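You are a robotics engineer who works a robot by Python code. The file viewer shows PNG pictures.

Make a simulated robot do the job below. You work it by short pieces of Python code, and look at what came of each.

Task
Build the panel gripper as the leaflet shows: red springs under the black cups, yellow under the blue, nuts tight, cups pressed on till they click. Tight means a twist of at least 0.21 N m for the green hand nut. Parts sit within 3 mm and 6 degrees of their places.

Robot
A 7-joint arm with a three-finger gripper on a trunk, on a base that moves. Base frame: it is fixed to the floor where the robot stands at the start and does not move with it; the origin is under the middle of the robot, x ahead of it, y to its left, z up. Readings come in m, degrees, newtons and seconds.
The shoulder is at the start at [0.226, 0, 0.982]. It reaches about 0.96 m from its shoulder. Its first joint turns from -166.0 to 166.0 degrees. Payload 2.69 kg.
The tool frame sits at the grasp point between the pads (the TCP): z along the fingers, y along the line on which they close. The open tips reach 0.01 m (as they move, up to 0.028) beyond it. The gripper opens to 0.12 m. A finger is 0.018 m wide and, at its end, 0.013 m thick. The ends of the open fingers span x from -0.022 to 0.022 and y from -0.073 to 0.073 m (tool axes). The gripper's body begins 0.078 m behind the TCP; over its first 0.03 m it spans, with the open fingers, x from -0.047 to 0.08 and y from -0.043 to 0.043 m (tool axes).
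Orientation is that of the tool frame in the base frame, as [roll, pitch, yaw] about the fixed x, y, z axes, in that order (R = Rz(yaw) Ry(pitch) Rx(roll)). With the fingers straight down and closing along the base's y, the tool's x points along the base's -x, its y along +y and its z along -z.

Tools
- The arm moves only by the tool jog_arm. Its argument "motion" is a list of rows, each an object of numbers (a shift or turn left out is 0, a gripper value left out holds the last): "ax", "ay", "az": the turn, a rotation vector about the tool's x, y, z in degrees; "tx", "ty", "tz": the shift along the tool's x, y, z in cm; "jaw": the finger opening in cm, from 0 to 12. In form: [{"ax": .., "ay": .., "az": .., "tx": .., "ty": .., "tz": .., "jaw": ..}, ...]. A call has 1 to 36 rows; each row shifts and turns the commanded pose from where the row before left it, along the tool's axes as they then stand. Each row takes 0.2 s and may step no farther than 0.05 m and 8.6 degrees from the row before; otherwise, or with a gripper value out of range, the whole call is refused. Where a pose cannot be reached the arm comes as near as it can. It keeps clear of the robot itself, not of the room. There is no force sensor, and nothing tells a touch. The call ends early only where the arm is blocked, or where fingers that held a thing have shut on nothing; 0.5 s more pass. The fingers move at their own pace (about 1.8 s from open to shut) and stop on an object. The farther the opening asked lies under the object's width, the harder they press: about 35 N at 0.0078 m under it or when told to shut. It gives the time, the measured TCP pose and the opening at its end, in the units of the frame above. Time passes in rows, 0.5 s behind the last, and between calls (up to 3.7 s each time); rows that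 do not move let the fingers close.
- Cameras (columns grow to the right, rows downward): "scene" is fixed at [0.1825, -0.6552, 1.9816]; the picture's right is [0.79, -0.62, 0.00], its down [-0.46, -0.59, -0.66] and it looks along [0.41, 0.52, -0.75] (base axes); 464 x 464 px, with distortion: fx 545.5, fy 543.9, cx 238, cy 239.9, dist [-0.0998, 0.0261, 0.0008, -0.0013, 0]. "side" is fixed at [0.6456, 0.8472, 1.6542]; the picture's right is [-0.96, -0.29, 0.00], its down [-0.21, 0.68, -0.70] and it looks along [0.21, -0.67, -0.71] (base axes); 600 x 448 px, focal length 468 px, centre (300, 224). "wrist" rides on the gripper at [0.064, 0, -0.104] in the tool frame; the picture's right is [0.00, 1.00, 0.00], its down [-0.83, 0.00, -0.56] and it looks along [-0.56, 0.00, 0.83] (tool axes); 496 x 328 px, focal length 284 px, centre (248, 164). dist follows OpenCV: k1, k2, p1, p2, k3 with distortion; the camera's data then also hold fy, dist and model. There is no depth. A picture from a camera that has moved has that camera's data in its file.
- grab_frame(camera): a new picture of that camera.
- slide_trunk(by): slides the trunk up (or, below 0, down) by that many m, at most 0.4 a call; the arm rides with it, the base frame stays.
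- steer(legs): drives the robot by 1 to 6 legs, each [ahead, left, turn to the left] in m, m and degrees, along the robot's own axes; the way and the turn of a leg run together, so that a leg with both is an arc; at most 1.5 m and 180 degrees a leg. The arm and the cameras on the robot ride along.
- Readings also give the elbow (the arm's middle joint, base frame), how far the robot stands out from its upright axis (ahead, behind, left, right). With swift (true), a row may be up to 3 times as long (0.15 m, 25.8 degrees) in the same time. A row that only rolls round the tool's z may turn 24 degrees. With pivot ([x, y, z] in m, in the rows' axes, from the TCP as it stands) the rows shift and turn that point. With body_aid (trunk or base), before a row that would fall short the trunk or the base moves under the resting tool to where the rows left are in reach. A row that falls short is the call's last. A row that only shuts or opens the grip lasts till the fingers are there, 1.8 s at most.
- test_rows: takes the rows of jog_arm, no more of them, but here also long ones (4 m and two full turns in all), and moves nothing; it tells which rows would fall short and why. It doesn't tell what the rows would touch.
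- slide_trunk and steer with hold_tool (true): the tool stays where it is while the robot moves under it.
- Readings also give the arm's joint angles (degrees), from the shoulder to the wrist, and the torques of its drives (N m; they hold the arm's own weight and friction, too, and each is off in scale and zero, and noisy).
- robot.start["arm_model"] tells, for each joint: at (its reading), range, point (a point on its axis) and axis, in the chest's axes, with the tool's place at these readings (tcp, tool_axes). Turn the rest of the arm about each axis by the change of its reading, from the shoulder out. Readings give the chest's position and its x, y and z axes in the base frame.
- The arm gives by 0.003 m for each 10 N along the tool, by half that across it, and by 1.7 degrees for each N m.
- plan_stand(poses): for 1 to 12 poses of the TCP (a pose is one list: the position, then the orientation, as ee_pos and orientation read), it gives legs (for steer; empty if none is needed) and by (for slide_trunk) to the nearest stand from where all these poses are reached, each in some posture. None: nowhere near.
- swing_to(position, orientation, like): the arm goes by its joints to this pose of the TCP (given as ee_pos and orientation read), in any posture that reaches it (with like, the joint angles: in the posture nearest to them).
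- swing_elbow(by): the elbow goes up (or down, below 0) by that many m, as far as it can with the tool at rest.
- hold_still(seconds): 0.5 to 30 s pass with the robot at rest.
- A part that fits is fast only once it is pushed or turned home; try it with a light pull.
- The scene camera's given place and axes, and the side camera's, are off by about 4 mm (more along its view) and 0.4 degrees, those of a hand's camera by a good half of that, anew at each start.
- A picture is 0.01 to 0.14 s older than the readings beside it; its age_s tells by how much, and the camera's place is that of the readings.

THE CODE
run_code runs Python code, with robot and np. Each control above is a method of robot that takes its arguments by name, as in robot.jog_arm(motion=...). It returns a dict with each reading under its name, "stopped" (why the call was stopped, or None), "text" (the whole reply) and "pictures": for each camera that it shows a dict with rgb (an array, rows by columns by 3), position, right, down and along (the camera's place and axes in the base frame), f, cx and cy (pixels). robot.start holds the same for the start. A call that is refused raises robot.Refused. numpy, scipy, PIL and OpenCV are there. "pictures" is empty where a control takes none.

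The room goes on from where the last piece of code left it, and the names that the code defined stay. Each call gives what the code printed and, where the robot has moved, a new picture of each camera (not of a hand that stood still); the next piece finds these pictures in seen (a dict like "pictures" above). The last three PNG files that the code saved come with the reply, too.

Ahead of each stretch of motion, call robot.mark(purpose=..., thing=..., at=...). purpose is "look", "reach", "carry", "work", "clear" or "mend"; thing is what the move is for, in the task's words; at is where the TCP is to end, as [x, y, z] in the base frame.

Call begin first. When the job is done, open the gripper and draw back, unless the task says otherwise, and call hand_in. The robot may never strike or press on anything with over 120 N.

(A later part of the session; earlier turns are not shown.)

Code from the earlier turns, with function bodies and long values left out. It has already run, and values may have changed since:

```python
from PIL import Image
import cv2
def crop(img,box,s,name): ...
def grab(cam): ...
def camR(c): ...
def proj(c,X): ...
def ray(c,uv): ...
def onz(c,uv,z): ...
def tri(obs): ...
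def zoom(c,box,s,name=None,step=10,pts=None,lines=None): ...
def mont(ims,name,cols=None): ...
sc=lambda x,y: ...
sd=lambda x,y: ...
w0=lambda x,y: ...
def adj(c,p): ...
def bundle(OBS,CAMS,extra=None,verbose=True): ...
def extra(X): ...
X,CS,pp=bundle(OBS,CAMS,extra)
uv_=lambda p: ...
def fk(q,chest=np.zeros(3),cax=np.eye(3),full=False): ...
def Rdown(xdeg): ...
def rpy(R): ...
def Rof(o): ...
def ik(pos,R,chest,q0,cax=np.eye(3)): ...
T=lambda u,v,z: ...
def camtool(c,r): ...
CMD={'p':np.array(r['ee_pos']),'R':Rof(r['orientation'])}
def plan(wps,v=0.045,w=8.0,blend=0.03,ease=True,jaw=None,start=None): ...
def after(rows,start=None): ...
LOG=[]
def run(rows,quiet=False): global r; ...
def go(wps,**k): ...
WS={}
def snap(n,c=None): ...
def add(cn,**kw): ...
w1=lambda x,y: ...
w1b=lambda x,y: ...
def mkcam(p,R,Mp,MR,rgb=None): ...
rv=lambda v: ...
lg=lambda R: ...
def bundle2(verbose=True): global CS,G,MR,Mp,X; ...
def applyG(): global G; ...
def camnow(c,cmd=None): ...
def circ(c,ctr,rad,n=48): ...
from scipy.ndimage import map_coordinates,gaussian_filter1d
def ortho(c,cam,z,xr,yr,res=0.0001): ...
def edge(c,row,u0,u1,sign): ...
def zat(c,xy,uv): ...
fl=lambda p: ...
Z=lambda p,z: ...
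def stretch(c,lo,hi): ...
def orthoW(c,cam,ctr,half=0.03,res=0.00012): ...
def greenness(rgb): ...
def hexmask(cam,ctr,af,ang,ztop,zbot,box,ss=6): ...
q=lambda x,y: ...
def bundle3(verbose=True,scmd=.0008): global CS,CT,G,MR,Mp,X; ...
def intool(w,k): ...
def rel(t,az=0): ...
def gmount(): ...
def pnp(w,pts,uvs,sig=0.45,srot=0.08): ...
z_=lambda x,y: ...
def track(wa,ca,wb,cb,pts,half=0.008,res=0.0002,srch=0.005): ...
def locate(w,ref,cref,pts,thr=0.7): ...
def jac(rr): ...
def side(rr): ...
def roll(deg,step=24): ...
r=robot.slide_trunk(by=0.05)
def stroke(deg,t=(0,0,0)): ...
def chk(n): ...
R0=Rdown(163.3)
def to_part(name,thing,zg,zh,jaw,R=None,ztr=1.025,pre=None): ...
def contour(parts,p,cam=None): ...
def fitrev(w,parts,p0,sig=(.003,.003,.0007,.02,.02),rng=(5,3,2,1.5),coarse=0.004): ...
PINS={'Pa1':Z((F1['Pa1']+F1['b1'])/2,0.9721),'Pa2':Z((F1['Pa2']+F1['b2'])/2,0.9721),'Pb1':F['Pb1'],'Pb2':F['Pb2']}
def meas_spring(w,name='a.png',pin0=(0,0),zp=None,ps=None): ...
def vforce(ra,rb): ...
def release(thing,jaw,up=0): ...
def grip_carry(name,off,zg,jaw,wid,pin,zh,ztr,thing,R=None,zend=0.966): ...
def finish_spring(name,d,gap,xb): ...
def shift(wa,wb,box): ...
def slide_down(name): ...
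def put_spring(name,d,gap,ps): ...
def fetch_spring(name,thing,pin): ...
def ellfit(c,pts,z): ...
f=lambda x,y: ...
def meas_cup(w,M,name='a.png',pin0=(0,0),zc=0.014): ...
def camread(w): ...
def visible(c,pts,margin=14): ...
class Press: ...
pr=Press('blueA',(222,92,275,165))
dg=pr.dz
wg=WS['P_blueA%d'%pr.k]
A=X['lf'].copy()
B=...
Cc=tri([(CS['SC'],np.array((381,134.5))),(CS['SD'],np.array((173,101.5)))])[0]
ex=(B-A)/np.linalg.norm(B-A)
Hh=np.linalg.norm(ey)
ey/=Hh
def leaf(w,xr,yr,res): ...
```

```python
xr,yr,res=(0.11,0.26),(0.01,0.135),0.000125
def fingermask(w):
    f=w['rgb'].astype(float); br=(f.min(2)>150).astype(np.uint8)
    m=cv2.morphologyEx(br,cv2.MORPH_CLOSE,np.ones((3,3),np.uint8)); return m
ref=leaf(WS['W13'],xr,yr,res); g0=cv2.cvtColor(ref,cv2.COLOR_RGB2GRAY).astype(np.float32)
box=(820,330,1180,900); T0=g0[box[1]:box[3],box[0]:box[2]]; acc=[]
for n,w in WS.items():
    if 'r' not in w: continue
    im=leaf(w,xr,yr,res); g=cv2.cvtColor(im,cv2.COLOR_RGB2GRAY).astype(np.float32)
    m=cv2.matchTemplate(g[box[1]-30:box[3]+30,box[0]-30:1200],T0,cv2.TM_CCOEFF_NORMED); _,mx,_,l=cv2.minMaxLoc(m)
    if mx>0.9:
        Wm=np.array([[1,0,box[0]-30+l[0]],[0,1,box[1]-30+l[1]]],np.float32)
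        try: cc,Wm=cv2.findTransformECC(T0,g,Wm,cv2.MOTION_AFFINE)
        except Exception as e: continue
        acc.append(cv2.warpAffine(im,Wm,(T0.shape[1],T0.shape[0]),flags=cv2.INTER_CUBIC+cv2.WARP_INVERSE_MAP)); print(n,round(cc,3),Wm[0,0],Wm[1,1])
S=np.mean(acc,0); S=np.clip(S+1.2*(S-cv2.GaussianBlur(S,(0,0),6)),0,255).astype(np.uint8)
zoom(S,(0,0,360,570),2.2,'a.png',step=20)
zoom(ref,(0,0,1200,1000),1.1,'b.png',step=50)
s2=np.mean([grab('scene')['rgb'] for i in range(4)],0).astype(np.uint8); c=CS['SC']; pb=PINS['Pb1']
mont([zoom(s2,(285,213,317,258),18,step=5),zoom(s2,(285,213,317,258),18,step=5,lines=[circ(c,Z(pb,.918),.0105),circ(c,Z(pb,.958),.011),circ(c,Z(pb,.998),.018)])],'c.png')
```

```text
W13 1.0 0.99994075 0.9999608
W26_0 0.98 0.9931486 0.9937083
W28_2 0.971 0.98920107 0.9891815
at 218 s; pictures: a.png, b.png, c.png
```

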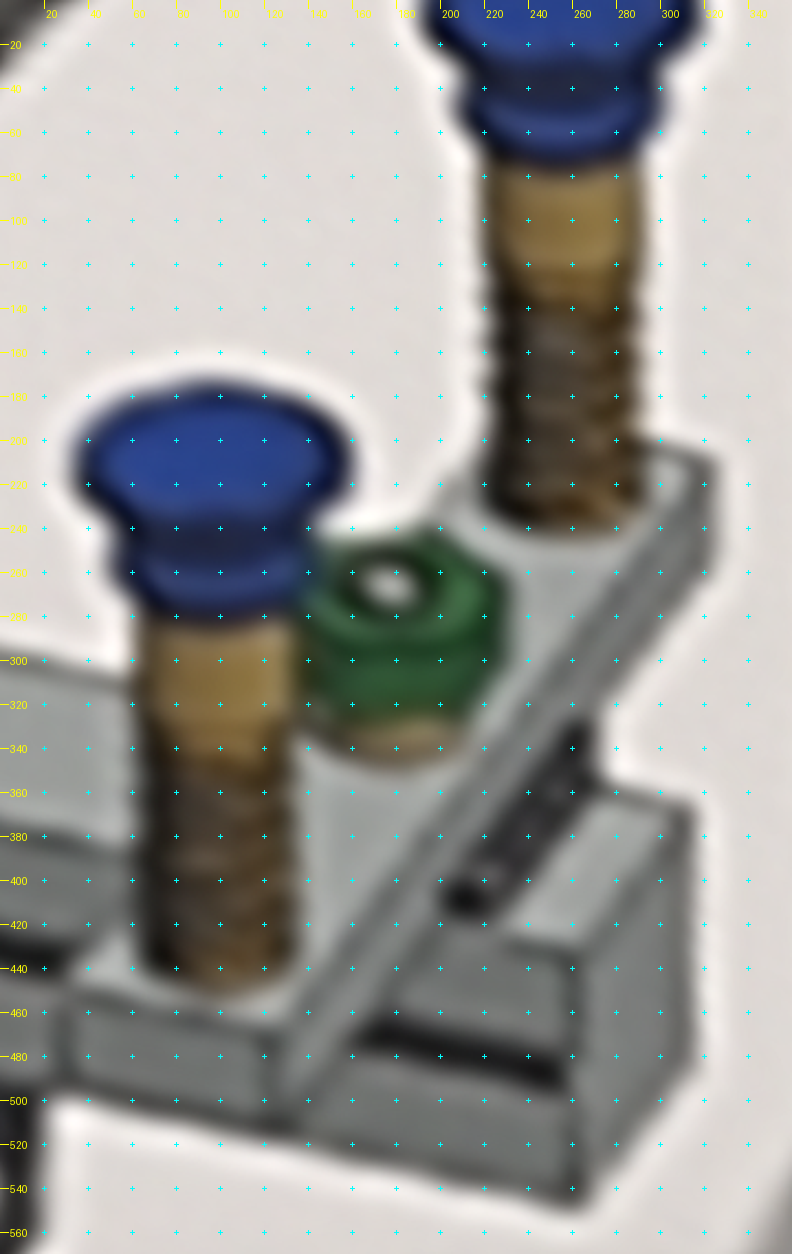

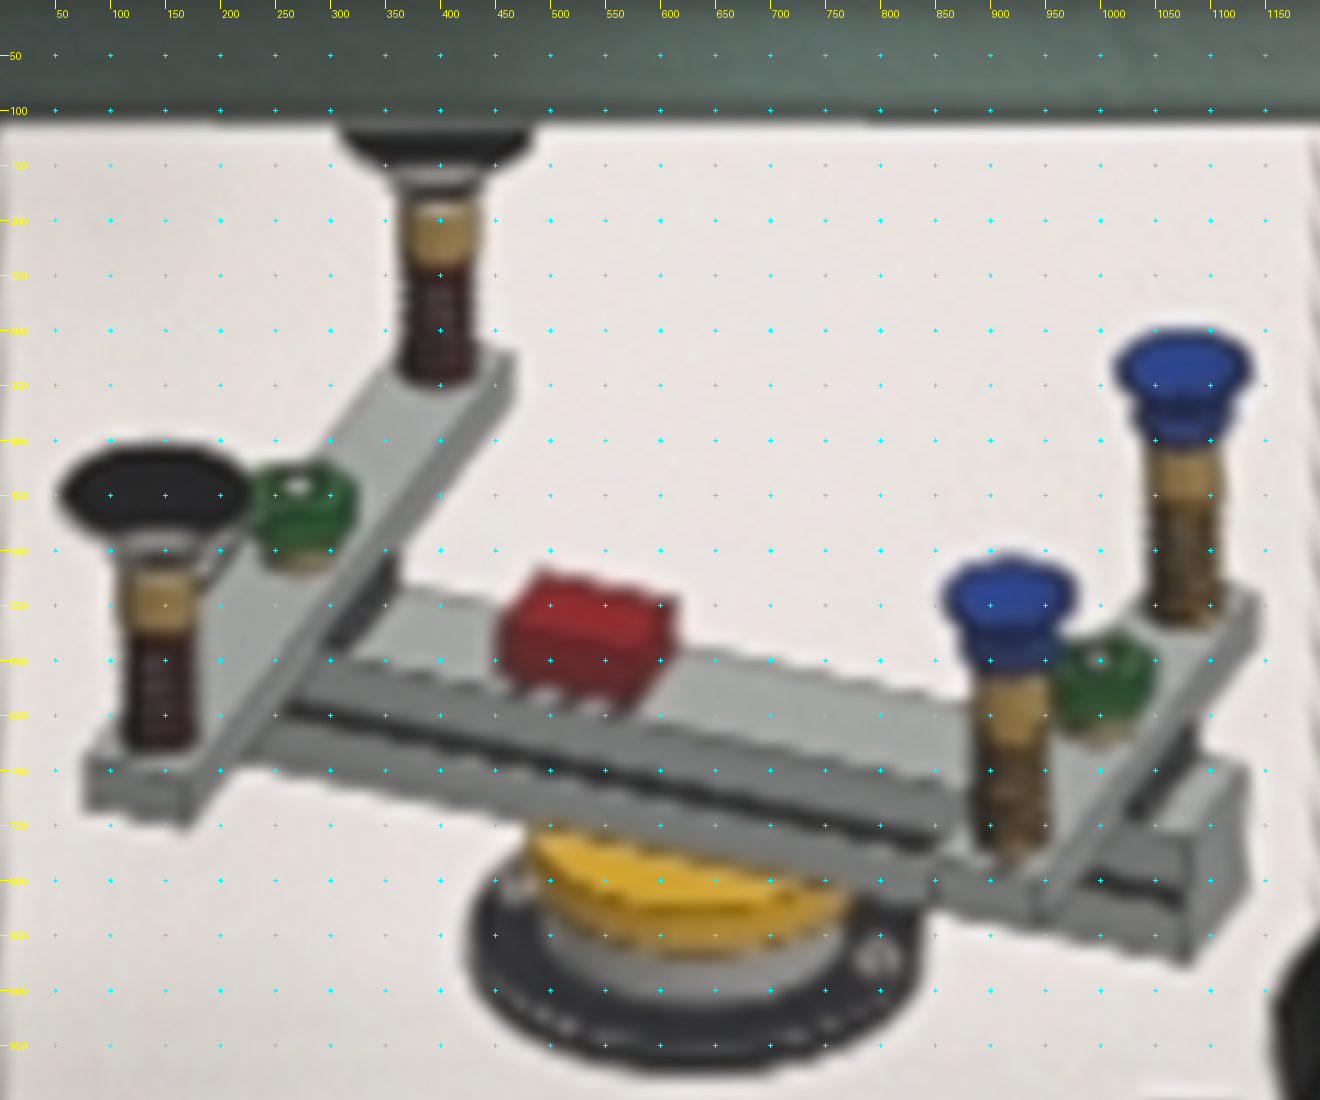

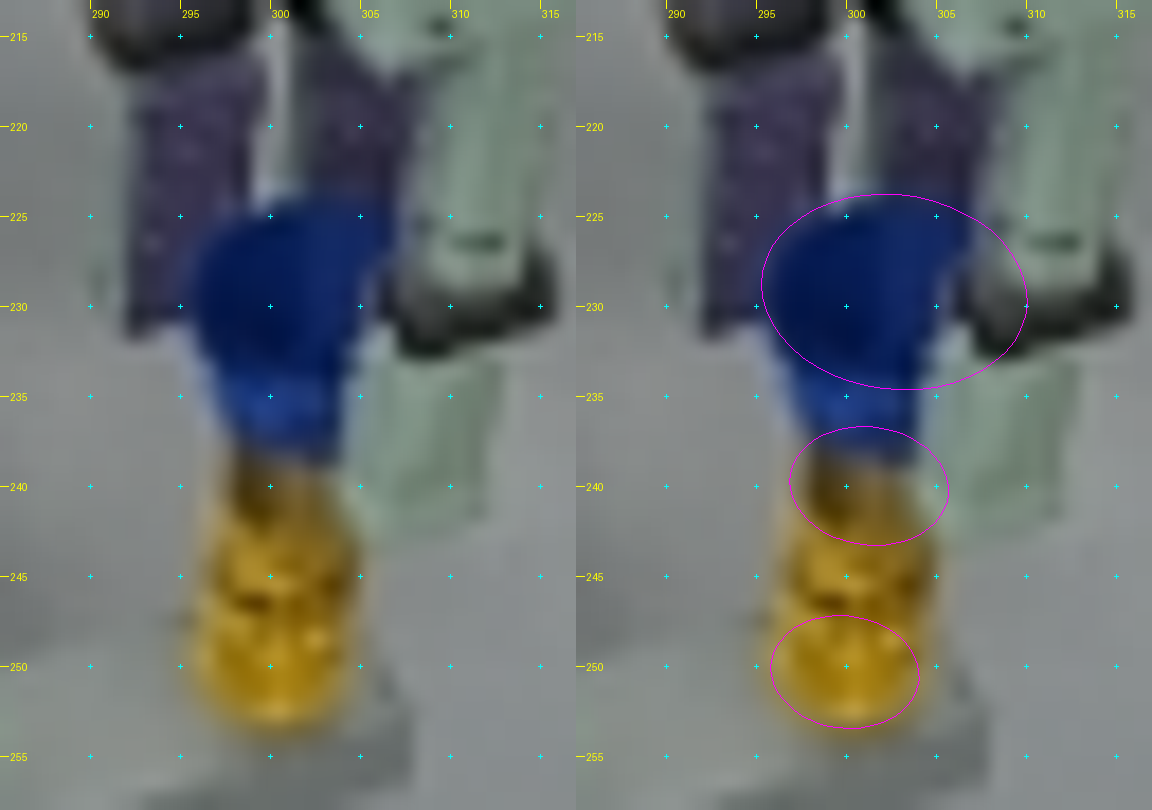

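```python
pr.ims=[]
pr.step([dict(tz=0.13),dict(jaw=4.2),dict(tz=-1.1),dict(tz=-1.1),dict(jaw=2.2),dict(tz=0.5),dict(tz=0.7),dict(tz=0.7),dict(tz=0.7)]);
if pr.dz<1.2 and not r['stopped']:
    pr.step([dict(tz=0.3),dict(tz=0.25)]);
```

```text
t 220.5 stop None uvz [ 0.0619 -0.1195  1.0249] err mm [ 0.5 -1.  21.8] deg [-0.33 -0.74  0.1 ] open 0.0229 
   q [-29.5, 106.8, 68.6, 105.0, 68.1, 104.8, 114.1] tq [3.1, 2.23, 6.78, 5.32, -1.77, -0.49, -0.13] chest [0.3674, 0.1556, 1.0341]
P_blueA16 cam in tool(read) [ 0.0637  0.0012 -0.1031] (cmd) [ 0.0643  0.0004 -0.124 ] regrab diff [0. 0. 0.]
>> cmd 21.4 true 0.7 (n=6) read 1.0 force [ 6.1  2.9 49.6] side [-5.5  4.2] slip px (array([-3.8, -8. ]), 0.29)
t 221.5 stop stopped in row 2: the arm was blocked; the commanded pose is now the measured one uvz [ 0.0647 -0.1186  1.0253] err mm [ 3.5 -0.9 27.7] deg [-0.41 -1.03  0.1 ] open 0.0224 
   q [-29.5, 107.2, 68.3, 104.5, 68.1, 105.0, 114.3] tq [0.9, 13.8, -7.36, -1.38, -0.58, 0.26, -0.06] chest [0.3699, 0.1535, 1.0331]
clock: 221.5
ee_pos: [0.865, -0.0517, 1.0253]
orientation: [-179.9, 1.1, 163.4]
opening: 0.0224
joint angles: [-29.5, 107.2, 68.3, 104.5, 68.1, 105.0, 114.3]
joint torques: [0.9, 13.8, -7.36, -1.38, -0.58, 0.26, -0.06]
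elbow: [0.7827, 0.2854, 1.1513]
joints allow a turn about the tool's z of: [60.0, -290.0]
trunk travel left (down, up): [-0.611, 0.002]
robot x, y, heading: [0.2409, 0.1526, -1.0]
stands out: [0.673, 0.306, 0.306, 0.306]
chest position: [0.3699, 0.1535, 1.0331]
chest axes: [[0.9999, -0.0164, 0.0006], [0.0164, 0.9999, -0.0002], [-0.0006, 0.0002, 1.0]]
stopped in row 2: the arm was blocked; the commanded pose is now the measured one
P_blueA17 cam in tool(read) [ 0.0623  0.0012 -0.1029] (cmd) [ 0.0607  0.0014 -0.1294] regrab diff [0. 0. 0.]
>> cmd 26.9 true 0.5 (n=6) read 0.7 force [ 2.4 -0.8  6.3] side [-2.4 -0.3] slip px (array([ 8., -8.]), 0.1)
at 222 s; pictures: scene, wrist, side, a.png
```

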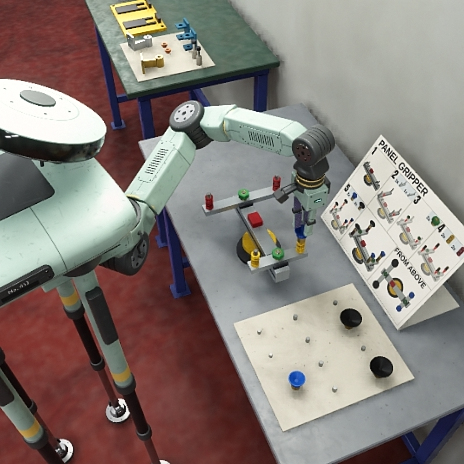

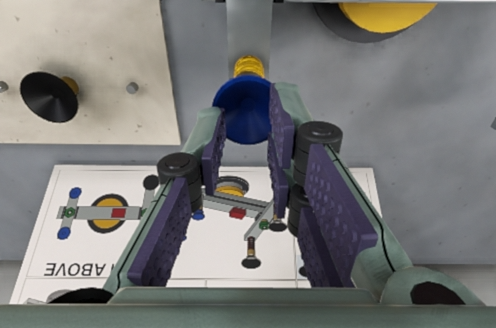

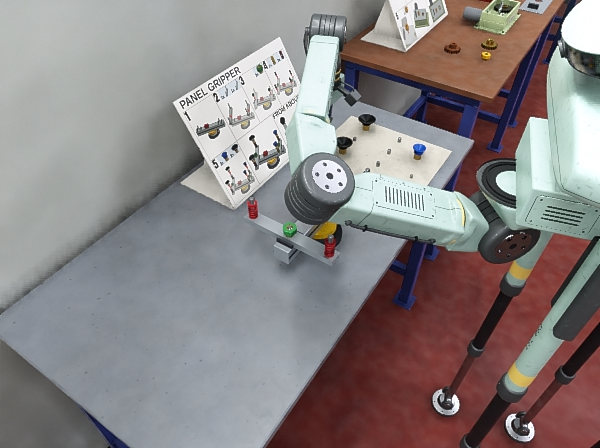

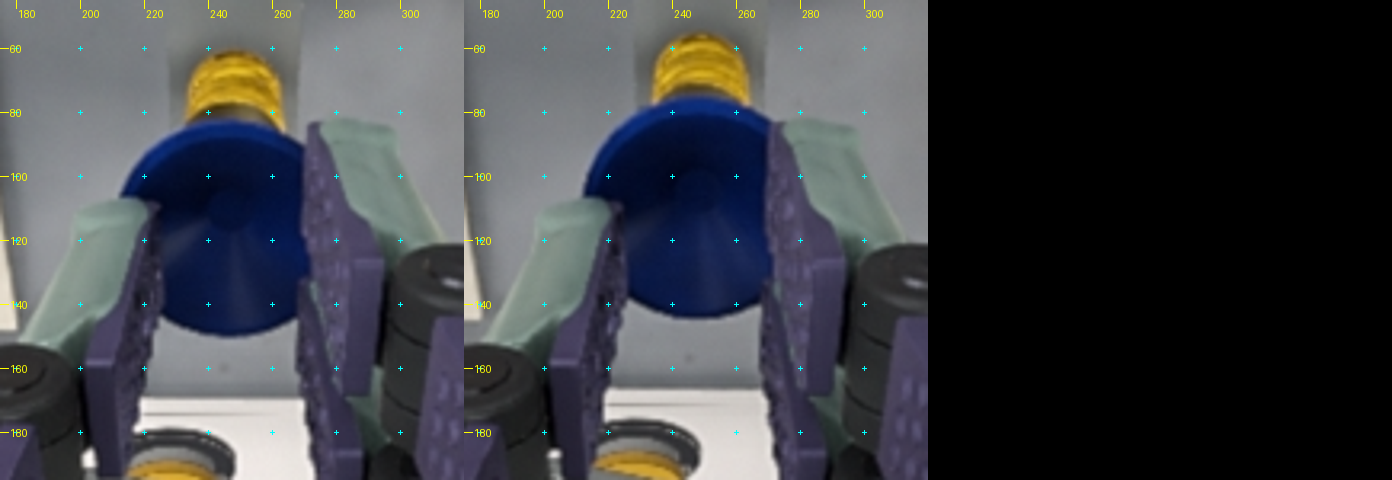

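```python
CMD['p']=np.array(r['ee_pos']); CMD['R']=Rof(r['orientation'])
w=WS['C_yelB']; c=camread(w)
def stack(c,pin,H=0.038,R_=0.0102):
    b=PINS[pin]; return [circ(c,Z(b,.918),R_),circ(c,Z(b,.918+H),R_),circ(c,Z(b,.9721),.0047)]
ims=[zoom(w,(225,185,272,255),11,step=5),zoom(w,(225,185,272,255),11,step=5,lines=stack(c,'Pb1'))]
mont(ims,'a.png')
w=WS['D_yelB']; c=camread(w); w2=WS['C_redB']; c2=camread(w2)
mont([zoom(w,(215,175,280,290),7,step=5),zoom(w,(215,175,280,290),7,step=5,lines=stack(c,'Pb1')+[circ(c,X['st2'],.004)]),zoom(w2,(215,175,280,290),7,step=5,lines=stack(c2,'Pa1')+[circ(c2,X['st1'],.004)])],'b.png')
s3=np.mean([grab('side')['rgb'] for i in range(4)],0).astype(np.uint8); c=CS['SD']
mont([zoom(s3,(240,192,266,226),17,step=5),zoom(s3,(240,192,266,226),17,step=5,lines=stack(c,'Pa1')),zoom(s3,(317,230,343,264),17,step=5),zoom(s3,(317,230,343,264),17,step=5,lines=stack(c,'Pa2'))],'c.png',2)
```

```text
at 222 s; pictures: a.png, b.png, c.png
```

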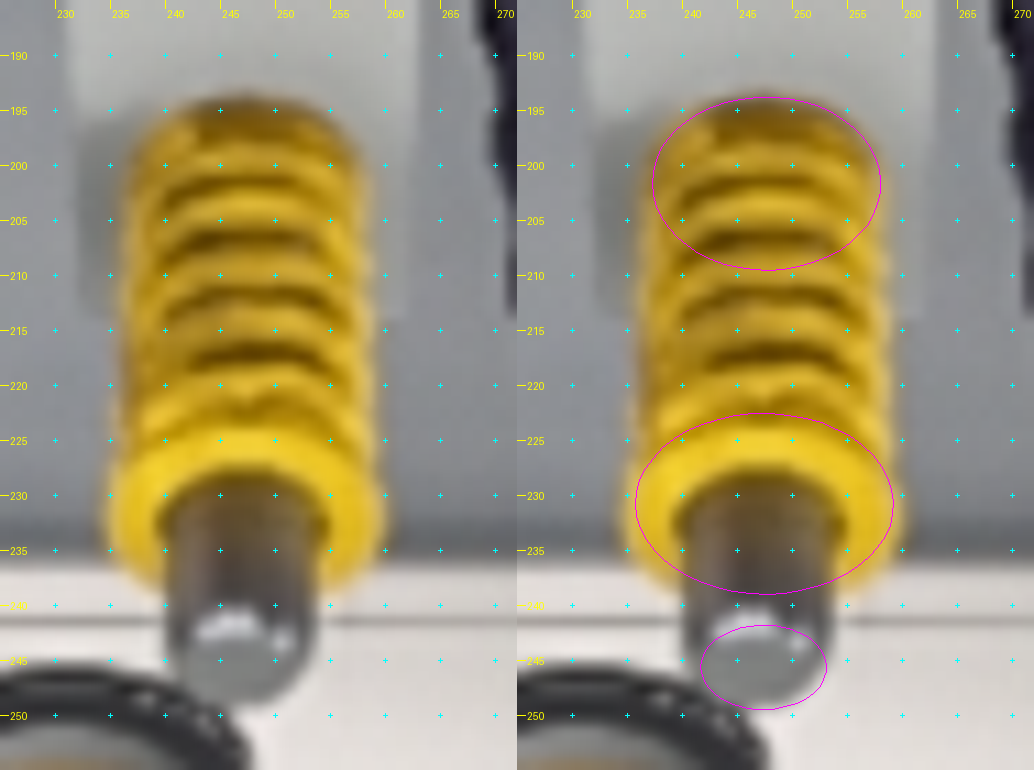

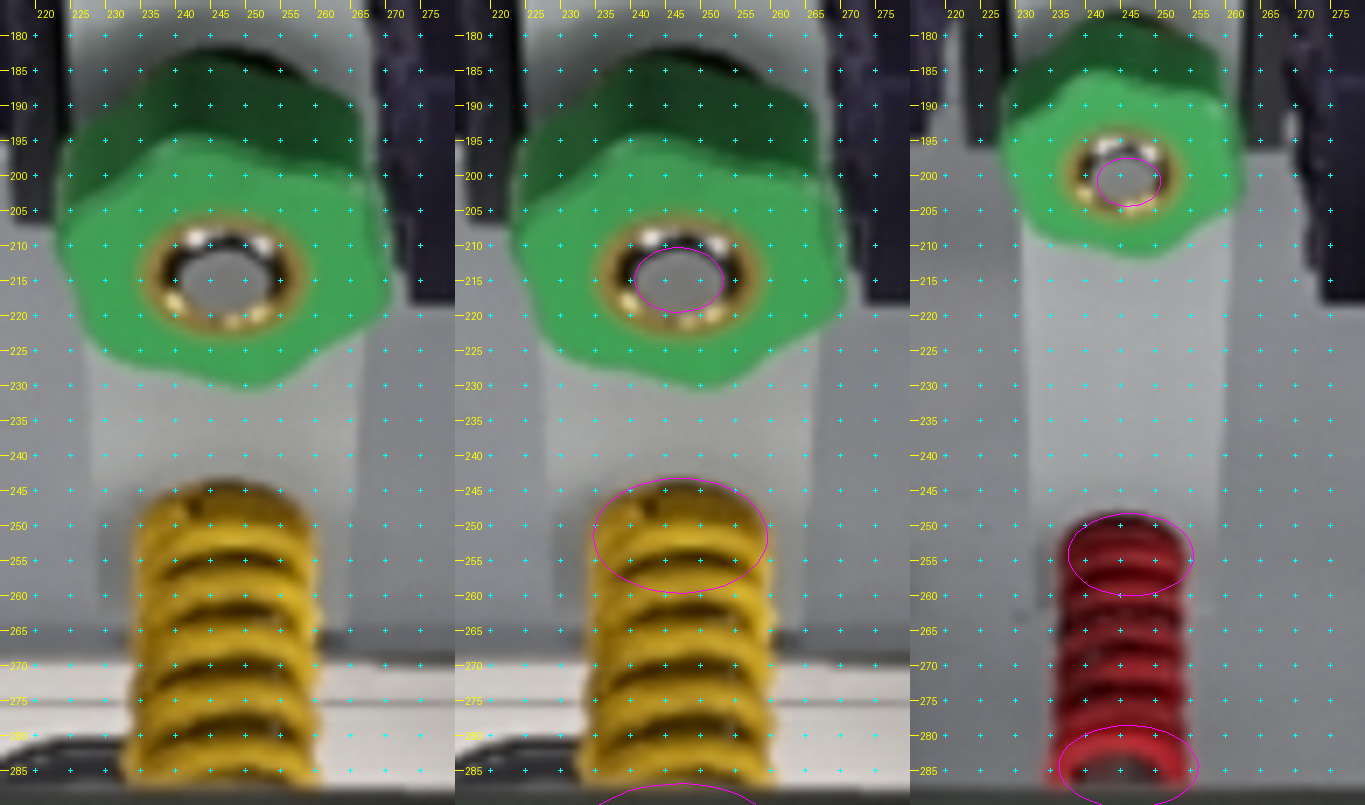

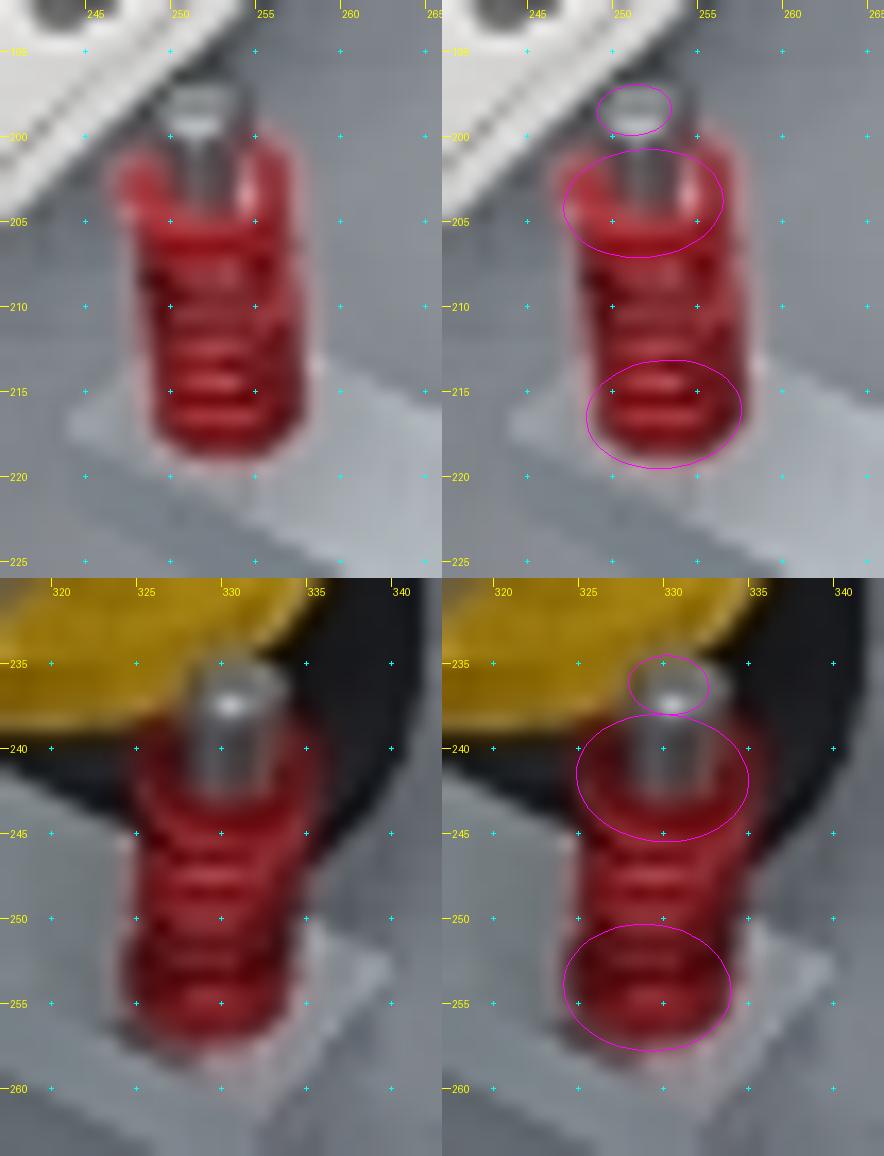

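```python
import io,contextlib
def track2(wa,ca,wb,cb,pts,half=0.008,res=0.0001,srch=0.004):
    out=[]
    for P_ in pts:
        A_=np.array(orthoW(wa,ca,P_,half,res)).astype(np.float32); B_=np.array(orthoW(wb,cb,P_,half+srch,res)).astype(np.float32)
        m=cv2.matchTemplate(B_,A_,cv2.TM_CCOEFF_NORMED); _,mx,_,l=cv2.minMaxLoc(m)
        out.append((proj(cb,P_+np.array([l[0]*res-srch,-(l[1]*res-srch),0]))[0],mx))
    return out
RIM=[('arc',.0183,0,120,240),('arc',.0183,0.002,-50,50)]
w0_=WS['L_blueA']; c0=camread(w0_); pts=pr.pts+[X['blackA'],X['p6']]
print([uv_(p).round(3) for p in pts])
for n in ['L_blueA']+['P_blueA%d'%i for i in range(1,11)]+['T_blueA']+['P_blueA%d'%i for i in range(11,18)]:
    w=WS[n]; cb=camread(w); t=track2(w0_,c0,w,cb,pts); ok=[i for i,a in enumerate(t) if a[1]>0.9]
    with contextlib.redirect_stdout(io.StringIO()): p,R=pnp(w,[pts[i] for i in ok],[t[i][0] for i in ok],sig=0.15,srot=0.1)
    zr=p[2]-0.9965 if n[0]=='T' or n in ('P_blueA11','P_blueA12','P_blueA16','P_blueA17','P_blueA13') else (0.011 if n not in('P_blueA8','P_blueA9','P_blueA10') else 0.0078)
    pc,_=fitrev(w,RIM,[0.001 if n!='P_blueA17' else .004,0.0004,zr,0,0],sig=(.003,.003,.00003,.0003,.0003),coarse=.002)
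    rim=p+R@pc[:3]; e=np.array(w['r']['ee_pos'])-w['cmd']['p']
    print(n,len(ok),'tcp',(uv_(p)*1000).round(1),'tilt',np.degrees(lg(R@R0.T)).round(2),'rim',(uv_(rim)*1000).round(1),'in tool',(pc[:2]*1000).round(1),'side',side(w['r']).round(1),'z-cmd',round((p[2]-w['cmd']['p'][2])*1000,1),'fz',vforce(WS['P_blueA7']['r'],w['r'])[2].round(1))
```

```text
[array([0.218, 0.046, 0.823]), array([ 0.108, -0.245,  0.829]), array([ 0.02 , -0.094,  0.911]), array([ 0.02 , -0.14 ,  0.911]), array([ 0.217, -0.375,  0.823]), array([ 0.04, -0.04,  0.83]), array([0.04, 0.04, 0.83]), array([ 0.108, -0.317,  0.86 ]), array([ 0.107, -0.388,  0.829])]
L_blueA 9 tcp [  62.7 -118.6 1025.8] tilt [-0.01 -0.06 -0.06] rim [  60.9 -118.  1014.8] in tool [1.8 0.6] side [ 0.1 -0.2] z-cmd 1.3 fz 0.1
P_blueA1 8 tcp [  63.5 -117.7 1014.2] tilt [-0.19  0.15 -0.02] rim [  61.7 -117.1 1003.2] in tool [1.8 0.6] side [ 0.9 -1.8] z-cmd 0.2 fz 1.6
P_blueA2 8 tcp [  63.5 -117.9 1009.4] tilt [-0.06  0.17  0.05] rim [  61.7 -117.3  998.4] in tool [1.8 0.6] side [ 0.1 -0.7] z-cmd 1.4 fz 0.6
P_blueA3 8 tcp [  62.9 -118.  1007.7] tilt [-0.09 -0.    0.07] rim [  61.  -117.5  996.7] in tool [1.8 0.6] side [-0.5 -0.1] z-cmd 4.2 fz 8.7
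P_blueA4 7 tcp [  62.7 -118.2 1007.8] tilt [-0.1  -0.12  0.1 ] rim [  60.9 -117.6  996.8] in tool [1.8 0.6] side [1.3 1.3] z-cmd 9.3 fz 21.5
P_blueA5 7 tcp [  63.5 -118.1 1009.5] tilt [-0.14  0.06  0.06] rim [  62.  -117.5  998.5] in tool [1.5 0.6] side [ 0.7 -0.4] z-cmd 0.5 fz -0.4
P_blueA6 8 tcp [  63.6 -118.  1012.4] tilt [-0.13  0.13 -0.  ] rim [  62.1 -117.4 1001.4] in tool [1.5 0.6] side [ 1.2 -1.8] z-cmd 0.4 fz -0.3
P_blueA7 8 tcp [  63.2 -118.2 1012.8] tilt [-0.09  0.07 -0.  ] rim [  61.6 -117.6 1001.8] in tool [1.6 0.6] side [-0.4 -0.3] z-cmd -0.7 fz -0.0
P_blueA8 7 tcp [  62.6 -118.3 1005.1] tilt [-0.14 -0.02  0.15] rim [  61.2 -117.7  997.3] in tool [1.4 0.6] side [1.9 1.3] z-cmd 10.6 fz 21.4
P_blueA9 7 tcp [  62.8 -117.8 1006.8] tilt [-0.12  0.14  0.03] rim [  61.7 -117.2  999. ] in tool [1.1 0.6] side [ 0.4 -1.2] z-cmd 0.3 fz 0.2
P_blueA10 7 tcp [  63.6 -118.4 1004.6] tilt [-0.06  0.1   0.07] rim [  62.2 -117.8  996.8] in tool [1.3 0.6] side [2.3 0.8] z-cmd 0.8 fz 2.7
T_blueA 8 tcp [  63.5 -117.9 1025.5] tilt [-0.02 -0.03 -0.02] rim [  61.6 -118.   996.5] in tool [ 1.9 -0.1] side [ 0.2 -0.2] z-cmd 0.7 fz 1.2
P_blueA11 8 tcp [  63.2 -117.9 1025.5] tilt [-0.16 -0.22  0.06] rim [  61.6 -118.   996.5] in tool [ 1.8 -0.1] side [-0.3 -0.7] z-cmd 7.7 fz 16.9
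P_blueA12 8 tcp [  63.2 -117.9 1025.4] tilt [-0.26 -0.39  0.06] rim [  61.6 -118.   996.5] in tool [ 1.8 -0.1] side [-0.2  2.2] z-cmd 17.6 fz 37.9
P_blueA13 7 tcp [  64.  -119.3 1006.9] tilt [ 0.06 -0.13  0.13] rim [  61.6 -118.7  996.5] in tool [2.4 0.6] side [-0.5  2.1] z-cmd 0.1 fz 0.6
P_blueA14 7 tcp [  64.1 -119.2 1007.4] tilt [-0.01 -0.    0.09] rim [  62.  -118.6  996.4] in tool [2.1 0.6] side [-0.6  0.9] z-cmd -0.2 fz -0.6
P_blueA15 7 tcp [  63.9 -119.2 1008.2] tilt [-0.08 -0.12  0.08] rim [  61.8 -118.6  997.2] in tool [2.1 0.6] side [-0.3  0.4] z-cmd -0.2 fz -1.2
P_blueA16 8 tcp [  62.9 -118.  1025. ] tilt [-0.45 -0.83  0.07] rim [  60.9 -118.3  996.5] in tool [ 2.4 -0.1] side [-5.5  4.2] z-cmd 21.9 fz 49.8
P_blueA17 6 tcp [  65.9 -118.4 1025.1] tilt [-0.59 -1.1   0.11] rim [  60.4 -117.9  996.4] in tool [6.1 0.7] side [-2.4 -0.3] z-cmd 27.5 fz 6.4
at 222 s; pictures: none, as the robot has not moved
```

```python
import inspect
print(CMD)
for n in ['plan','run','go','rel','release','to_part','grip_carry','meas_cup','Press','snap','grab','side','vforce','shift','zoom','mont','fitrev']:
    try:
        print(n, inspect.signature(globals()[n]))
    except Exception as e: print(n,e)
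print([k for k in WS.keys()])
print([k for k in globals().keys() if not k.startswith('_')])
from PIL import Image
for c in ['scene','side','wrist']:
    r=robot.grab_frame(camera=c)
    im=Image.fromarray(r['pictures'][c]['rgb']); im=im.resize((im.width*2,im.height*2),Image.LANCZOS); im.save(f'now_{c}.png')
print(r['text'])
```

```text
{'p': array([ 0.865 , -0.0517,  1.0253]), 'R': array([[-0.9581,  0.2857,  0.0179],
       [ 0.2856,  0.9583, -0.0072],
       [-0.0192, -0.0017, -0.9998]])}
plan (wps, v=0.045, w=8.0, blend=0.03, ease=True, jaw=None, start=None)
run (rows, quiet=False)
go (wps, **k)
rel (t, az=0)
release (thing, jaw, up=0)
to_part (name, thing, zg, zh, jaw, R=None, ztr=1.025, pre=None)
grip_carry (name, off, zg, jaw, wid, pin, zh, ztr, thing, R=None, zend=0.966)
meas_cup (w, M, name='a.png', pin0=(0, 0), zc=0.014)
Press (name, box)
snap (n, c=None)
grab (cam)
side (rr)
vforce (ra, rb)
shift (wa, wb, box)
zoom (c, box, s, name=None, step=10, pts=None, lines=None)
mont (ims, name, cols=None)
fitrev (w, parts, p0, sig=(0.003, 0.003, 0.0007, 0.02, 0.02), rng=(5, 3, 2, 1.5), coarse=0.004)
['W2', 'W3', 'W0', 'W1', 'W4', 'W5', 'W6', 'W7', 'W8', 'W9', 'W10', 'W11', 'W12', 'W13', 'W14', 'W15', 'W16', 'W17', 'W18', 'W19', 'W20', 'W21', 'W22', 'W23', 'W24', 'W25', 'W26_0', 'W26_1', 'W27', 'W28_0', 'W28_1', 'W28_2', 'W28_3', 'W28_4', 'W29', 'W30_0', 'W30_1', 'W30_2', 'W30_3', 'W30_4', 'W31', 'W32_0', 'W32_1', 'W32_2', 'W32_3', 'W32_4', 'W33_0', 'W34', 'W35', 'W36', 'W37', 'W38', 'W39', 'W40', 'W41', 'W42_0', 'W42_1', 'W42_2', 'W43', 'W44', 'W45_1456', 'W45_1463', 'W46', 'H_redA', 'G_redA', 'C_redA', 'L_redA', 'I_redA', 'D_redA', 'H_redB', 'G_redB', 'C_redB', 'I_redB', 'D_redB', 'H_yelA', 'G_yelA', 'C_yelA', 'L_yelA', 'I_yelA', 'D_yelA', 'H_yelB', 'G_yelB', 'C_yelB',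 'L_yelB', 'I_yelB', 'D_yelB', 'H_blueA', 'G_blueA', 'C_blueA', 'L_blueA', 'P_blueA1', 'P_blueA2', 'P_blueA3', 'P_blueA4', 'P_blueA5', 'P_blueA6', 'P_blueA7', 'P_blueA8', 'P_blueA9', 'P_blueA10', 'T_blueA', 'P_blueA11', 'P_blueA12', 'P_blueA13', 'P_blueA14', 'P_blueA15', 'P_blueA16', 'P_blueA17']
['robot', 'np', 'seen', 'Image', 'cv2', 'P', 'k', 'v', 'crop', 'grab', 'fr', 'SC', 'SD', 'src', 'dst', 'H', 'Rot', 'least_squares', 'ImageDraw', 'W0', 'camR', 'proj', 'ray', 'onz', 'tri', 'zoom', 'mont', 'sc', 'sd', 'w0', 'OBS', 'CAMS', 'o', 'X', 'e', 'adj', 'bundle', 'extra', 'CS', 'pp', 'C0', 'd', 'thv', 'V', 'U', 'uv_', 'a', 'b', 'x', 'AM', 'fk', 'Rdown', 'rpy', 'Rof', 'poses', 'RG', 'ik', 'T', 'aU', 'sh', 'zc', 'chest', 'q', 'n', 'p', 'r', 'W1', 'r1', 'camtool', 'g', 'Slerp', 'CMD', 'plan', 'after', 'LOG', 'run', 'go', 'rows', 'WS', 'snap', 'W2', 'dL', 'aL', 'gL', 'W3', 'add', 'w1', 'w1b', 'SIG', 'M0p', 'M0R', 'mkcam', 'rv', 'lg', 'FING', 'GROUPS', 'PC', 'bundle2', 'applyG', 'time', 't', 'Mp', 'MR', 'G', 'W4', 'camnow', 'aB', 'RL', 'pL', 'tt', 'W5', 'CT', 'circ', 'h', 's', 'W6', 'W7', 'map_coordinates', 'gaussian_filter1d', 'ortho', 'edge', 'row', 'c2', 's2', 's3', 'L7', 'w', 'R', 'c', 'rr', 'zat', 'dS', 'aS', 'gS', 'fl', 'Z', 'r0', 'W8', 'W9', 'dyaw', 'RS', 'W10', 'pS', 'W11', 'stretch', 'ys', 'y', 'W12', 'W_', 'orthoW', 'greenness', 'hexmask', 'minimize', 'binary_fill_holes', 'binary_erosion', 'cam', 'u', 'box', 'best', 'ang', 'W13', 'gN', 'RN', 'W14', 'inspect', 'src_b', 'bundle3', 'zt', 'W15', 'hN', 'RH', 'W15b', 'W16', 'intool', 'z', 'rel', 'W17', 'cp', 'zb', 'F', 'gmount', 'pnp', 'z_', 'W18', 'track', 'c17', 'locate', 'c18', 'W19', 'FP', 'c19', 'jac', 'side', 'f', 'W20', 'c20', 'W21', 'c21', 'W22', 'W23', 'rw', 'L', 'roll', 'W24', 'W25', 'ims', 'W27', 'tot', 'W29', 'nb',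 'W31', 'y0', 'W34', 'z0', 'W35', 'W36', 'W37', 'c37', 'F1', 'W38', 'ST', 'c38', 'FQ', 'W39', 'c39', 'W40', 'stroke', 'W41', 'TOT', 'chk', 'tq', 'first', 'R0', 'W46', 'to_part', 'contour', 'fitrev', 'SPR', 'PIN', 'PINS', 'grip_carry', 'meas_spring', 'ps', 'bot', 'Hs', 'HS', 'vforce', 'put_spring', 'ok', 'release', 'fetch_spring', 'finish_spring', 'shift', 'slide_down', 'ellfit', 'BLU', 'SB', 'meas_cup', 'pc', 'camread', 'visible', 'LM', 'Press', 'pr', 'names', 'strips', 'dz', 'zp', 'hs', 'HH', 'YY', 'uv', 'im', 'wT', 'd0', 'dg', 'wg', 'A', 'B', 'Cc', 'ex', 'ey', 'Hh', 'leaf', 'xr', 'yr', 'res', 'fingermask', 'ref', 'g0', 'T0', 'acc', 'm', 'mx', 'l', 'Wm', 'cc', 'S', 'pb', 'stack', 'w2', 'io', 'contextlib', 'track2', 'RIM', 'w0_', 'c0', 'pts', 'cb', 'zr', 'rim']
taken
at 222 s; pictures: now_scene.png, now_side.png, now_wrist.png
```

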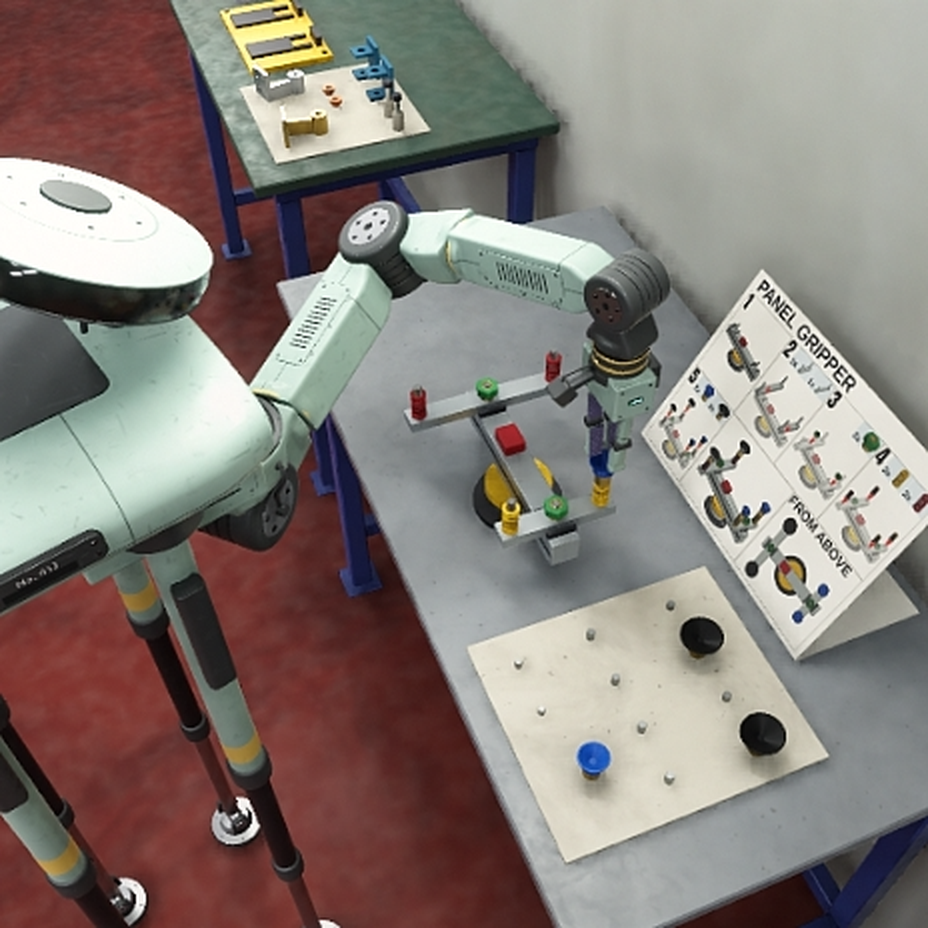

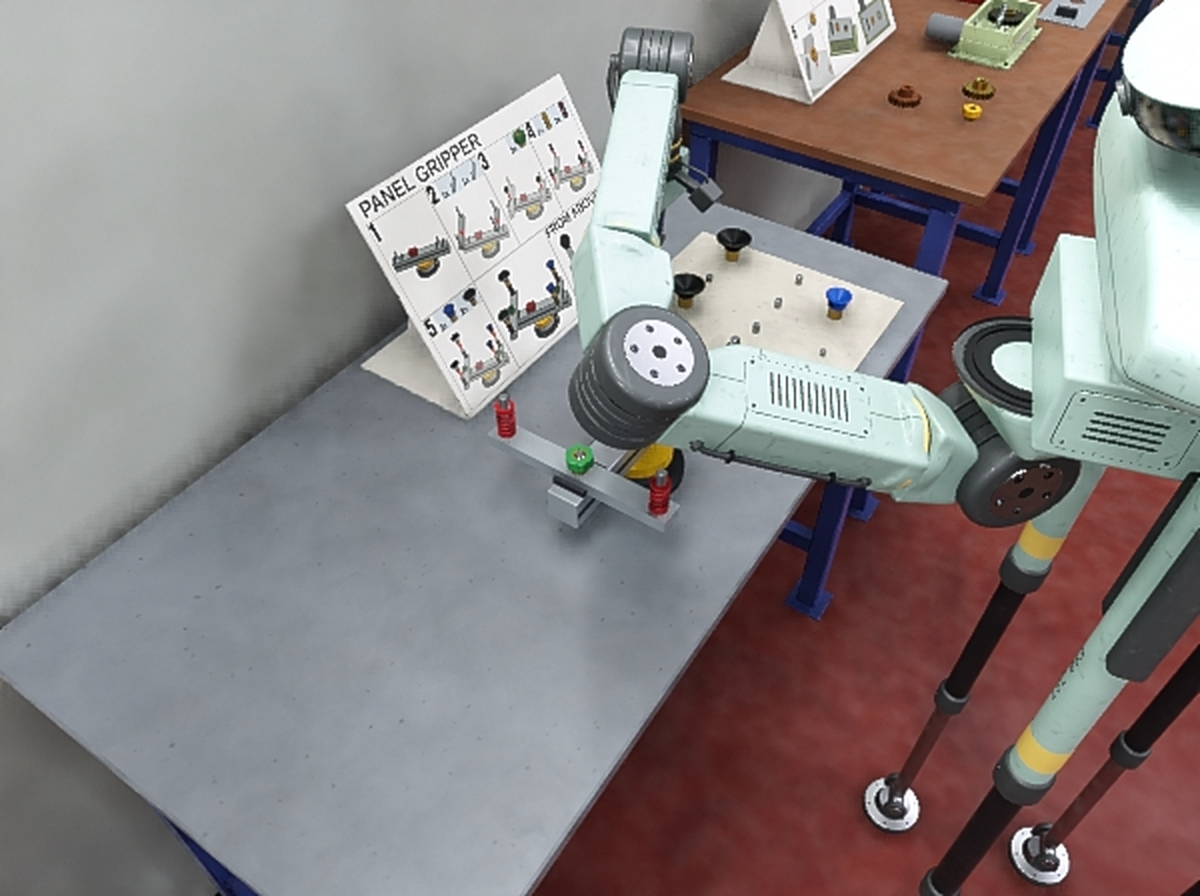

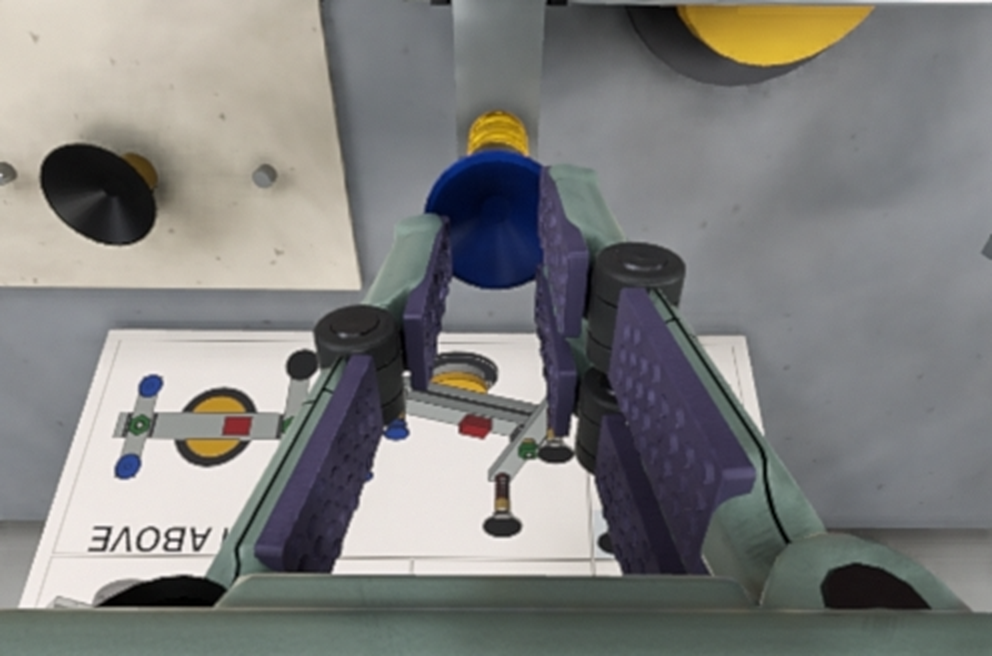

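```python
ref=None
for i,(c,rr) in enumerate(LOG[-34:]):
    e=np.array(rr['ee_pos'])
    print(len(LOG)-34+i, rr['clock'],'cmd',np.round(uv_(c['p']),4),'meas',np.round(uv_(e),4),'dz %.1f'%((e[2]-c['p'][2])*1000),'op',rr['opening'],'ori',rr['orientation'],'tq',rr['joint torques'], 'ch',rr['chest position'][2])
```

```text
76 176.7 cmd [ 0.0611 -0.1173  1.024 ] meas [ 0.0623 -0.115   1.0249] dz 0.9 op 0.021 ori [180.0, 0.0, 163.4] tq [0.72, 14.73, -9.2, -3.39, 0.0, -0.14, -0.09] ch 1.0325
77 177.4 cmd [ 0.0624 -0.1207  1.021 ] meas [ 0.0623 -0.1195  1.0208] dz -0.2 op 0.021 ori [180.0, 0.1, 163.4] tq [0.36, 14.59, -9.51, -3.35, 0.02, -0.16, -0.02] ch 1.0323
78 178.5 cmd [ 0.0621 -0.1189  1.0111] meas [ 0.0623 -0.1184  1.0128] dz 1.7 op 0.021 ori [-179.9, 0.3, 163.4] tq [0.83, 14.43, -8.58, -2.87, -0.58, 0.32, -0.06] ch 1.0323
79 180.0 cmd [ 0.0626 -0.119   0.9649] meas [ 0.0625 -0.1177  0.965 ] dz 0.1 op 0.021 ori [-180.0, 0.1, 163.4] tq [0.18, 14.87, -9.23, -2.66, -0.02, 0.02, -0.05] ch 1.0324
80 180.8 cmd [ 0.0626 -0.119   0.9649] meas [ 0.0625 -0.1177  0.965 ] dz 0.1 op 0.0316 ori [-180.0, 0.1, 163.4] tq [0.89, 15.69, -9.26, -2.95, -0.04, -0.02, 0.0] ch 1.0324
81 183.4 cmd [ 0.0428 -0.3049  0.905 ] meas [ 0.0428 -0.3016  0.9047] dz -0.3 op 0.032 ori [-180.0, 0.1, 163.4] tq [0.19, 17.3, -10.01, -2.14, -0.13, -0.1, 0.03] ch 1.0313
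82 185.6 cmd [ 0.0432 -0.3083  0.871 ] meas [ 0.0428 -0.307   0.8686] dz -2.4 op 0.0204 ori [-180.0, 0.0, 163.3] tq [0.74, 17.01, -9.92, -2.04, -0.04, -0.02, -0.06] ch 1.0313
83 188.7 cmd [-0.0618 -0.1169  1.024 ] meas [-0.0608 -0.118   1.0232] dz -0.8 op 0.0204 ori [-180.0, 0.0, 163.3] tq [0.33, 12.19, -7.39, -4.06, 0.06, -0.17, -0.08] ch 1.0319
84 189.4 cmd [-0.064  -0.1173  1.021 ] meas [-0.0622 -0.118   1.02  ] dz -1.0 op 0.0204 ori [-180.0, 0.0, 163.3] tq [1.32, 12.28, -7.56, -4.05, 0.07, -0.11, -0.09] ch 1.0319
85 190.7 cmd [-0.0642 -0.1172  1.0102] meas [-0.0627 -0.1194  1.0099] dz -0.3 op 0.0204 ori [179.9, 0.1, 163.3] tq [0.75, 12.13, -7.63, -4.22, -0.01, -0.27, 0.04] ch 1.0319
86 192.3 cmd [-0.0643 -0.117   0.964 ] meas [-0.0638 -0.1175  0.9657] dz 1.7 op 0.0204 ori [-180.0, 0.1, 163.3] tq [0.78, 12.73, -6.94, -2.72, -0.46, 0.39, -0.04] ch 1.0319
87 192.8 cmd [-0.0643 -0.117   0.964 ] meas [-0.0646 -0.1167  0.9642] dz 0.2 op 0.0324 ori [-180.0, 0.2, 163.3] tq [0.92, 12.45, -7.7, -3.64, -0.09, -0.02, -0.08] ch 1.0319
88 195.2 cmd [-0.023  -0.2536  0.902 ] meas [-0.0229 -0.2556  0.9024] dz 0.4 op 0.0485 ori [-180.0, 0.1, 163.3] tq [0.28, 13.89, -9.32, -2.78, -0.11, 0.06, 0.02] ch 1.0327
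89 197.1 cmd [-0.0223 -0.2526  0.874 ] meas [-0.022  -0.254   0.8727] dz -1.3 op 0.0362 ori [-179.9, 0.0, 163.3] tq [0.78, 14.92, -9.31, -2.08, -0.08, 0.03, -0.04] ch 1.0327
90 199.7 cmd [ 0.0611 -0.1173  1.03  ] meas [ 0.0613 -0.1162  1.0326] dz 2.6 op 0.0362 ori [-180.0, 0.0, 163.3] tq [0.97, 15.09, -8.84, -2.54, -0.09, -0.12, -0.1] ch 1.0327
91 200.6 cmd [ 0.0611 -0.1183  1.0245] meas [ 0.0625 -0.1184  1.0259] dz 1.4 op 0.0362 ori [-180.0, 0.0, 163.3] tq [1.11, 15.31, -9.37, -3.34, 0.0, -0.03, 0.02] ch 1.0332
92 201.8 cmd [ 0.0614 -0.1181  1.014 ] meas [ 0.0628 -0.1182  1.0133] dz -0.7 op 0.0362 ori [-179.9, 0.0, 163.3] tq [-0.09, 15.04, -8.64, -3.4, 0.35, 0.27, -0.04] ch 1.0335
93 202.5 cmd [ 0.0612 -0.1184  1.008 ] meas [ 0.0622 -0.1179  1.0095] dz 1.5 op 0.0362 ori [179.9, 0.0, 163.3] tq [0.34, 14.98, -9.43, -2.96, 0.04, 0.08, -0.03] ch 1.0334
94 203.1 cmd [ 0.0612 -0.1184  1.0035] meas [ 0.0609 -0.1177  1.0075] dz 4.0 op 0.0362 ori [179.9, 0.1, 163.3] tq [0.16, 12.98, -6.87, -1.22, -0.15, 0.0, -0.01] ch 1.0337
95 203.7 cmd [ 0.0612 -0.1184  0.9985] meas [ 0.061  -0.1179  1.0073] dz 8.8 op 0.0362 ori [-179.9, 0.2, 163.4] tq [0.63, 10.01, -2.43, -0.28, 0.12, -0.52, -0.06] ch 1.0343
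96 204.7 cmd [ 0.0612 -0.1184  1.009 ] meas [ 0.0615 -0.1183  1.0083] dz -0.7 op 0.0362 ori [-179.7, 0.0, 163.4] tq [0.55, 16.13, -9.62, -2.76, 0.16, -0.05, -0.08] ch 1.0319
97 205.1 cmd [ 0.0612 -0.1184  1.012 ] meas [ 0.0626 -0.1183  1.0111] dz -0.9 op 0.0362 ori [-179.7, -0.1, 163.4] tq [-0.13, 15.27, -9.51, -3.54, 0.42, 0.24, -0.02] ch 1.032
98 206.7 cmd [ 0.0611 -0.1186  1.0135] meas [ 0.0623 -0.1195  1.0121] dz -1.4 op 0.0362 ori [-179.8, 0.0, 163.4] tq [1.12, 16.03, -9.12, -3.07, -0.12, 0.06, -0.05] ch 1.032
99 207.8 cmd [ 0.0611 -0.1186  0.9945] meas [ 0.061  -0.1192  1.0046] dz 10.1 op 0.0362 ori [-180.0, 0.2, 163.5] tq [1.26, 9.97, -2.53, -0.41, 0.26, -0.6, 0.02] ch 1.0327
100 208.8 cmd [ 0.0611 -0.1186  1.0065] meas [ 0.0612 -0.1173  1.006 ] dz -0.5 op 0.036 ori [-179.9, 0.1, 163.3] tq [0.3, 15.37, -9.17, -3.55, 0.17, 0.18, -0.01] ch 1.0331
101 210.4 cmd [ 0.0611 -0.1187  1.0038] meas [ 0.0634 -0.1174  1.0042] dz 0.4 op 0.036 ori [180.0, 0.0, 163.3] tq [0.42, 15.41, -8.62, -2.89, 0.41, -0.51, -0.13] ch 1.0333
102 212.4 cmd [ 0.0611 -0.1187  1.0248] meas [ 0.0626 -0.1185  1.025 ] dz 0.2 op 0.0217 ori [180.0, 0.1, 163.3] tq [1.06, 15.23, -8.95, -3.09, 0.03, -0.04, -0.09] ch 1.0332
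103 213.0 cmd [ 0.0611 -0.1187  1.0178] meas [ 0.0624 -0.1184  1.0248] dz 7.0 op 0.0217 ori [-179.9, 0.2, 163.5] tq [0.55, 11.07, -3.74, -0.59, -0.05, 0.13, 0.08] ch 1.0342
104 213.6 cmd [ 0.0611 -0.1187  1.0078] meas [ 0.0622 -0.1186  1.0247] dz 16.9 op 0.0217 ori [-179.9, 0.5, 163.3] tq [2.55, 5.82, 3.16, 2.32, -0.34, -0.58, -0.09] ch 1.0343
105 216.5 cmd [ 0.0611 -0.1187  1.0068] meas [ 0.0635 -0.1199  1.0072] dz 0.4 op 0.0365 ori [179.7, 0.1, 163.4] tq [1.6, 15.86, -9.38, -2.54, -0.38, -0.53, -0.02] ch 1.033
106 217.0 cmd [ 0.0611 -0.1187  1.0076] meas [ 0.0635 -0.1199  1.0076] dz 0.0 op 0.0365 ori [179.8, 0.1, 163.3] tq [1.05, 16.03, -9.6, -2.97, -0.28, -0.23, 0.02] ch 1.033
107 217.5 cmd [ 0.0611 -0.1187  1.0084] meas [ 0.0623 -0.1192  1.0082] dz -0.2 op 0.0365 ori [179.8, 0.1, 163.3] tq [0.99, 16.18, -9.72, -3.17, -0.15, -0.13, 0.02] ch 1.033
108 220.5 cmd [ 0.0611 -0.1187  1.0031] meas [ 0.0619 -0.1195  1.0249] dz 21.8 op 0.0229 ori [-179.9, 0.8, 163.4] tq [3.1, 2.23, 6.78, 5.32, -1.77, -0.49, -0.13] ch 1.0341
109 221.5 cmd [ 0.0611 -0.1187  0.9976] meas [ 0.0647 -0.1186  1.0253] dz 27.7 op 0.0224 ori [-179.9, 1.1, 163.4] tq [0.9, 13.8, -7.36, -1.38, -0.58, 0.26, -0.06] ch 1.0331
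at 222 s; pictures: none, as the robot has not moved
```

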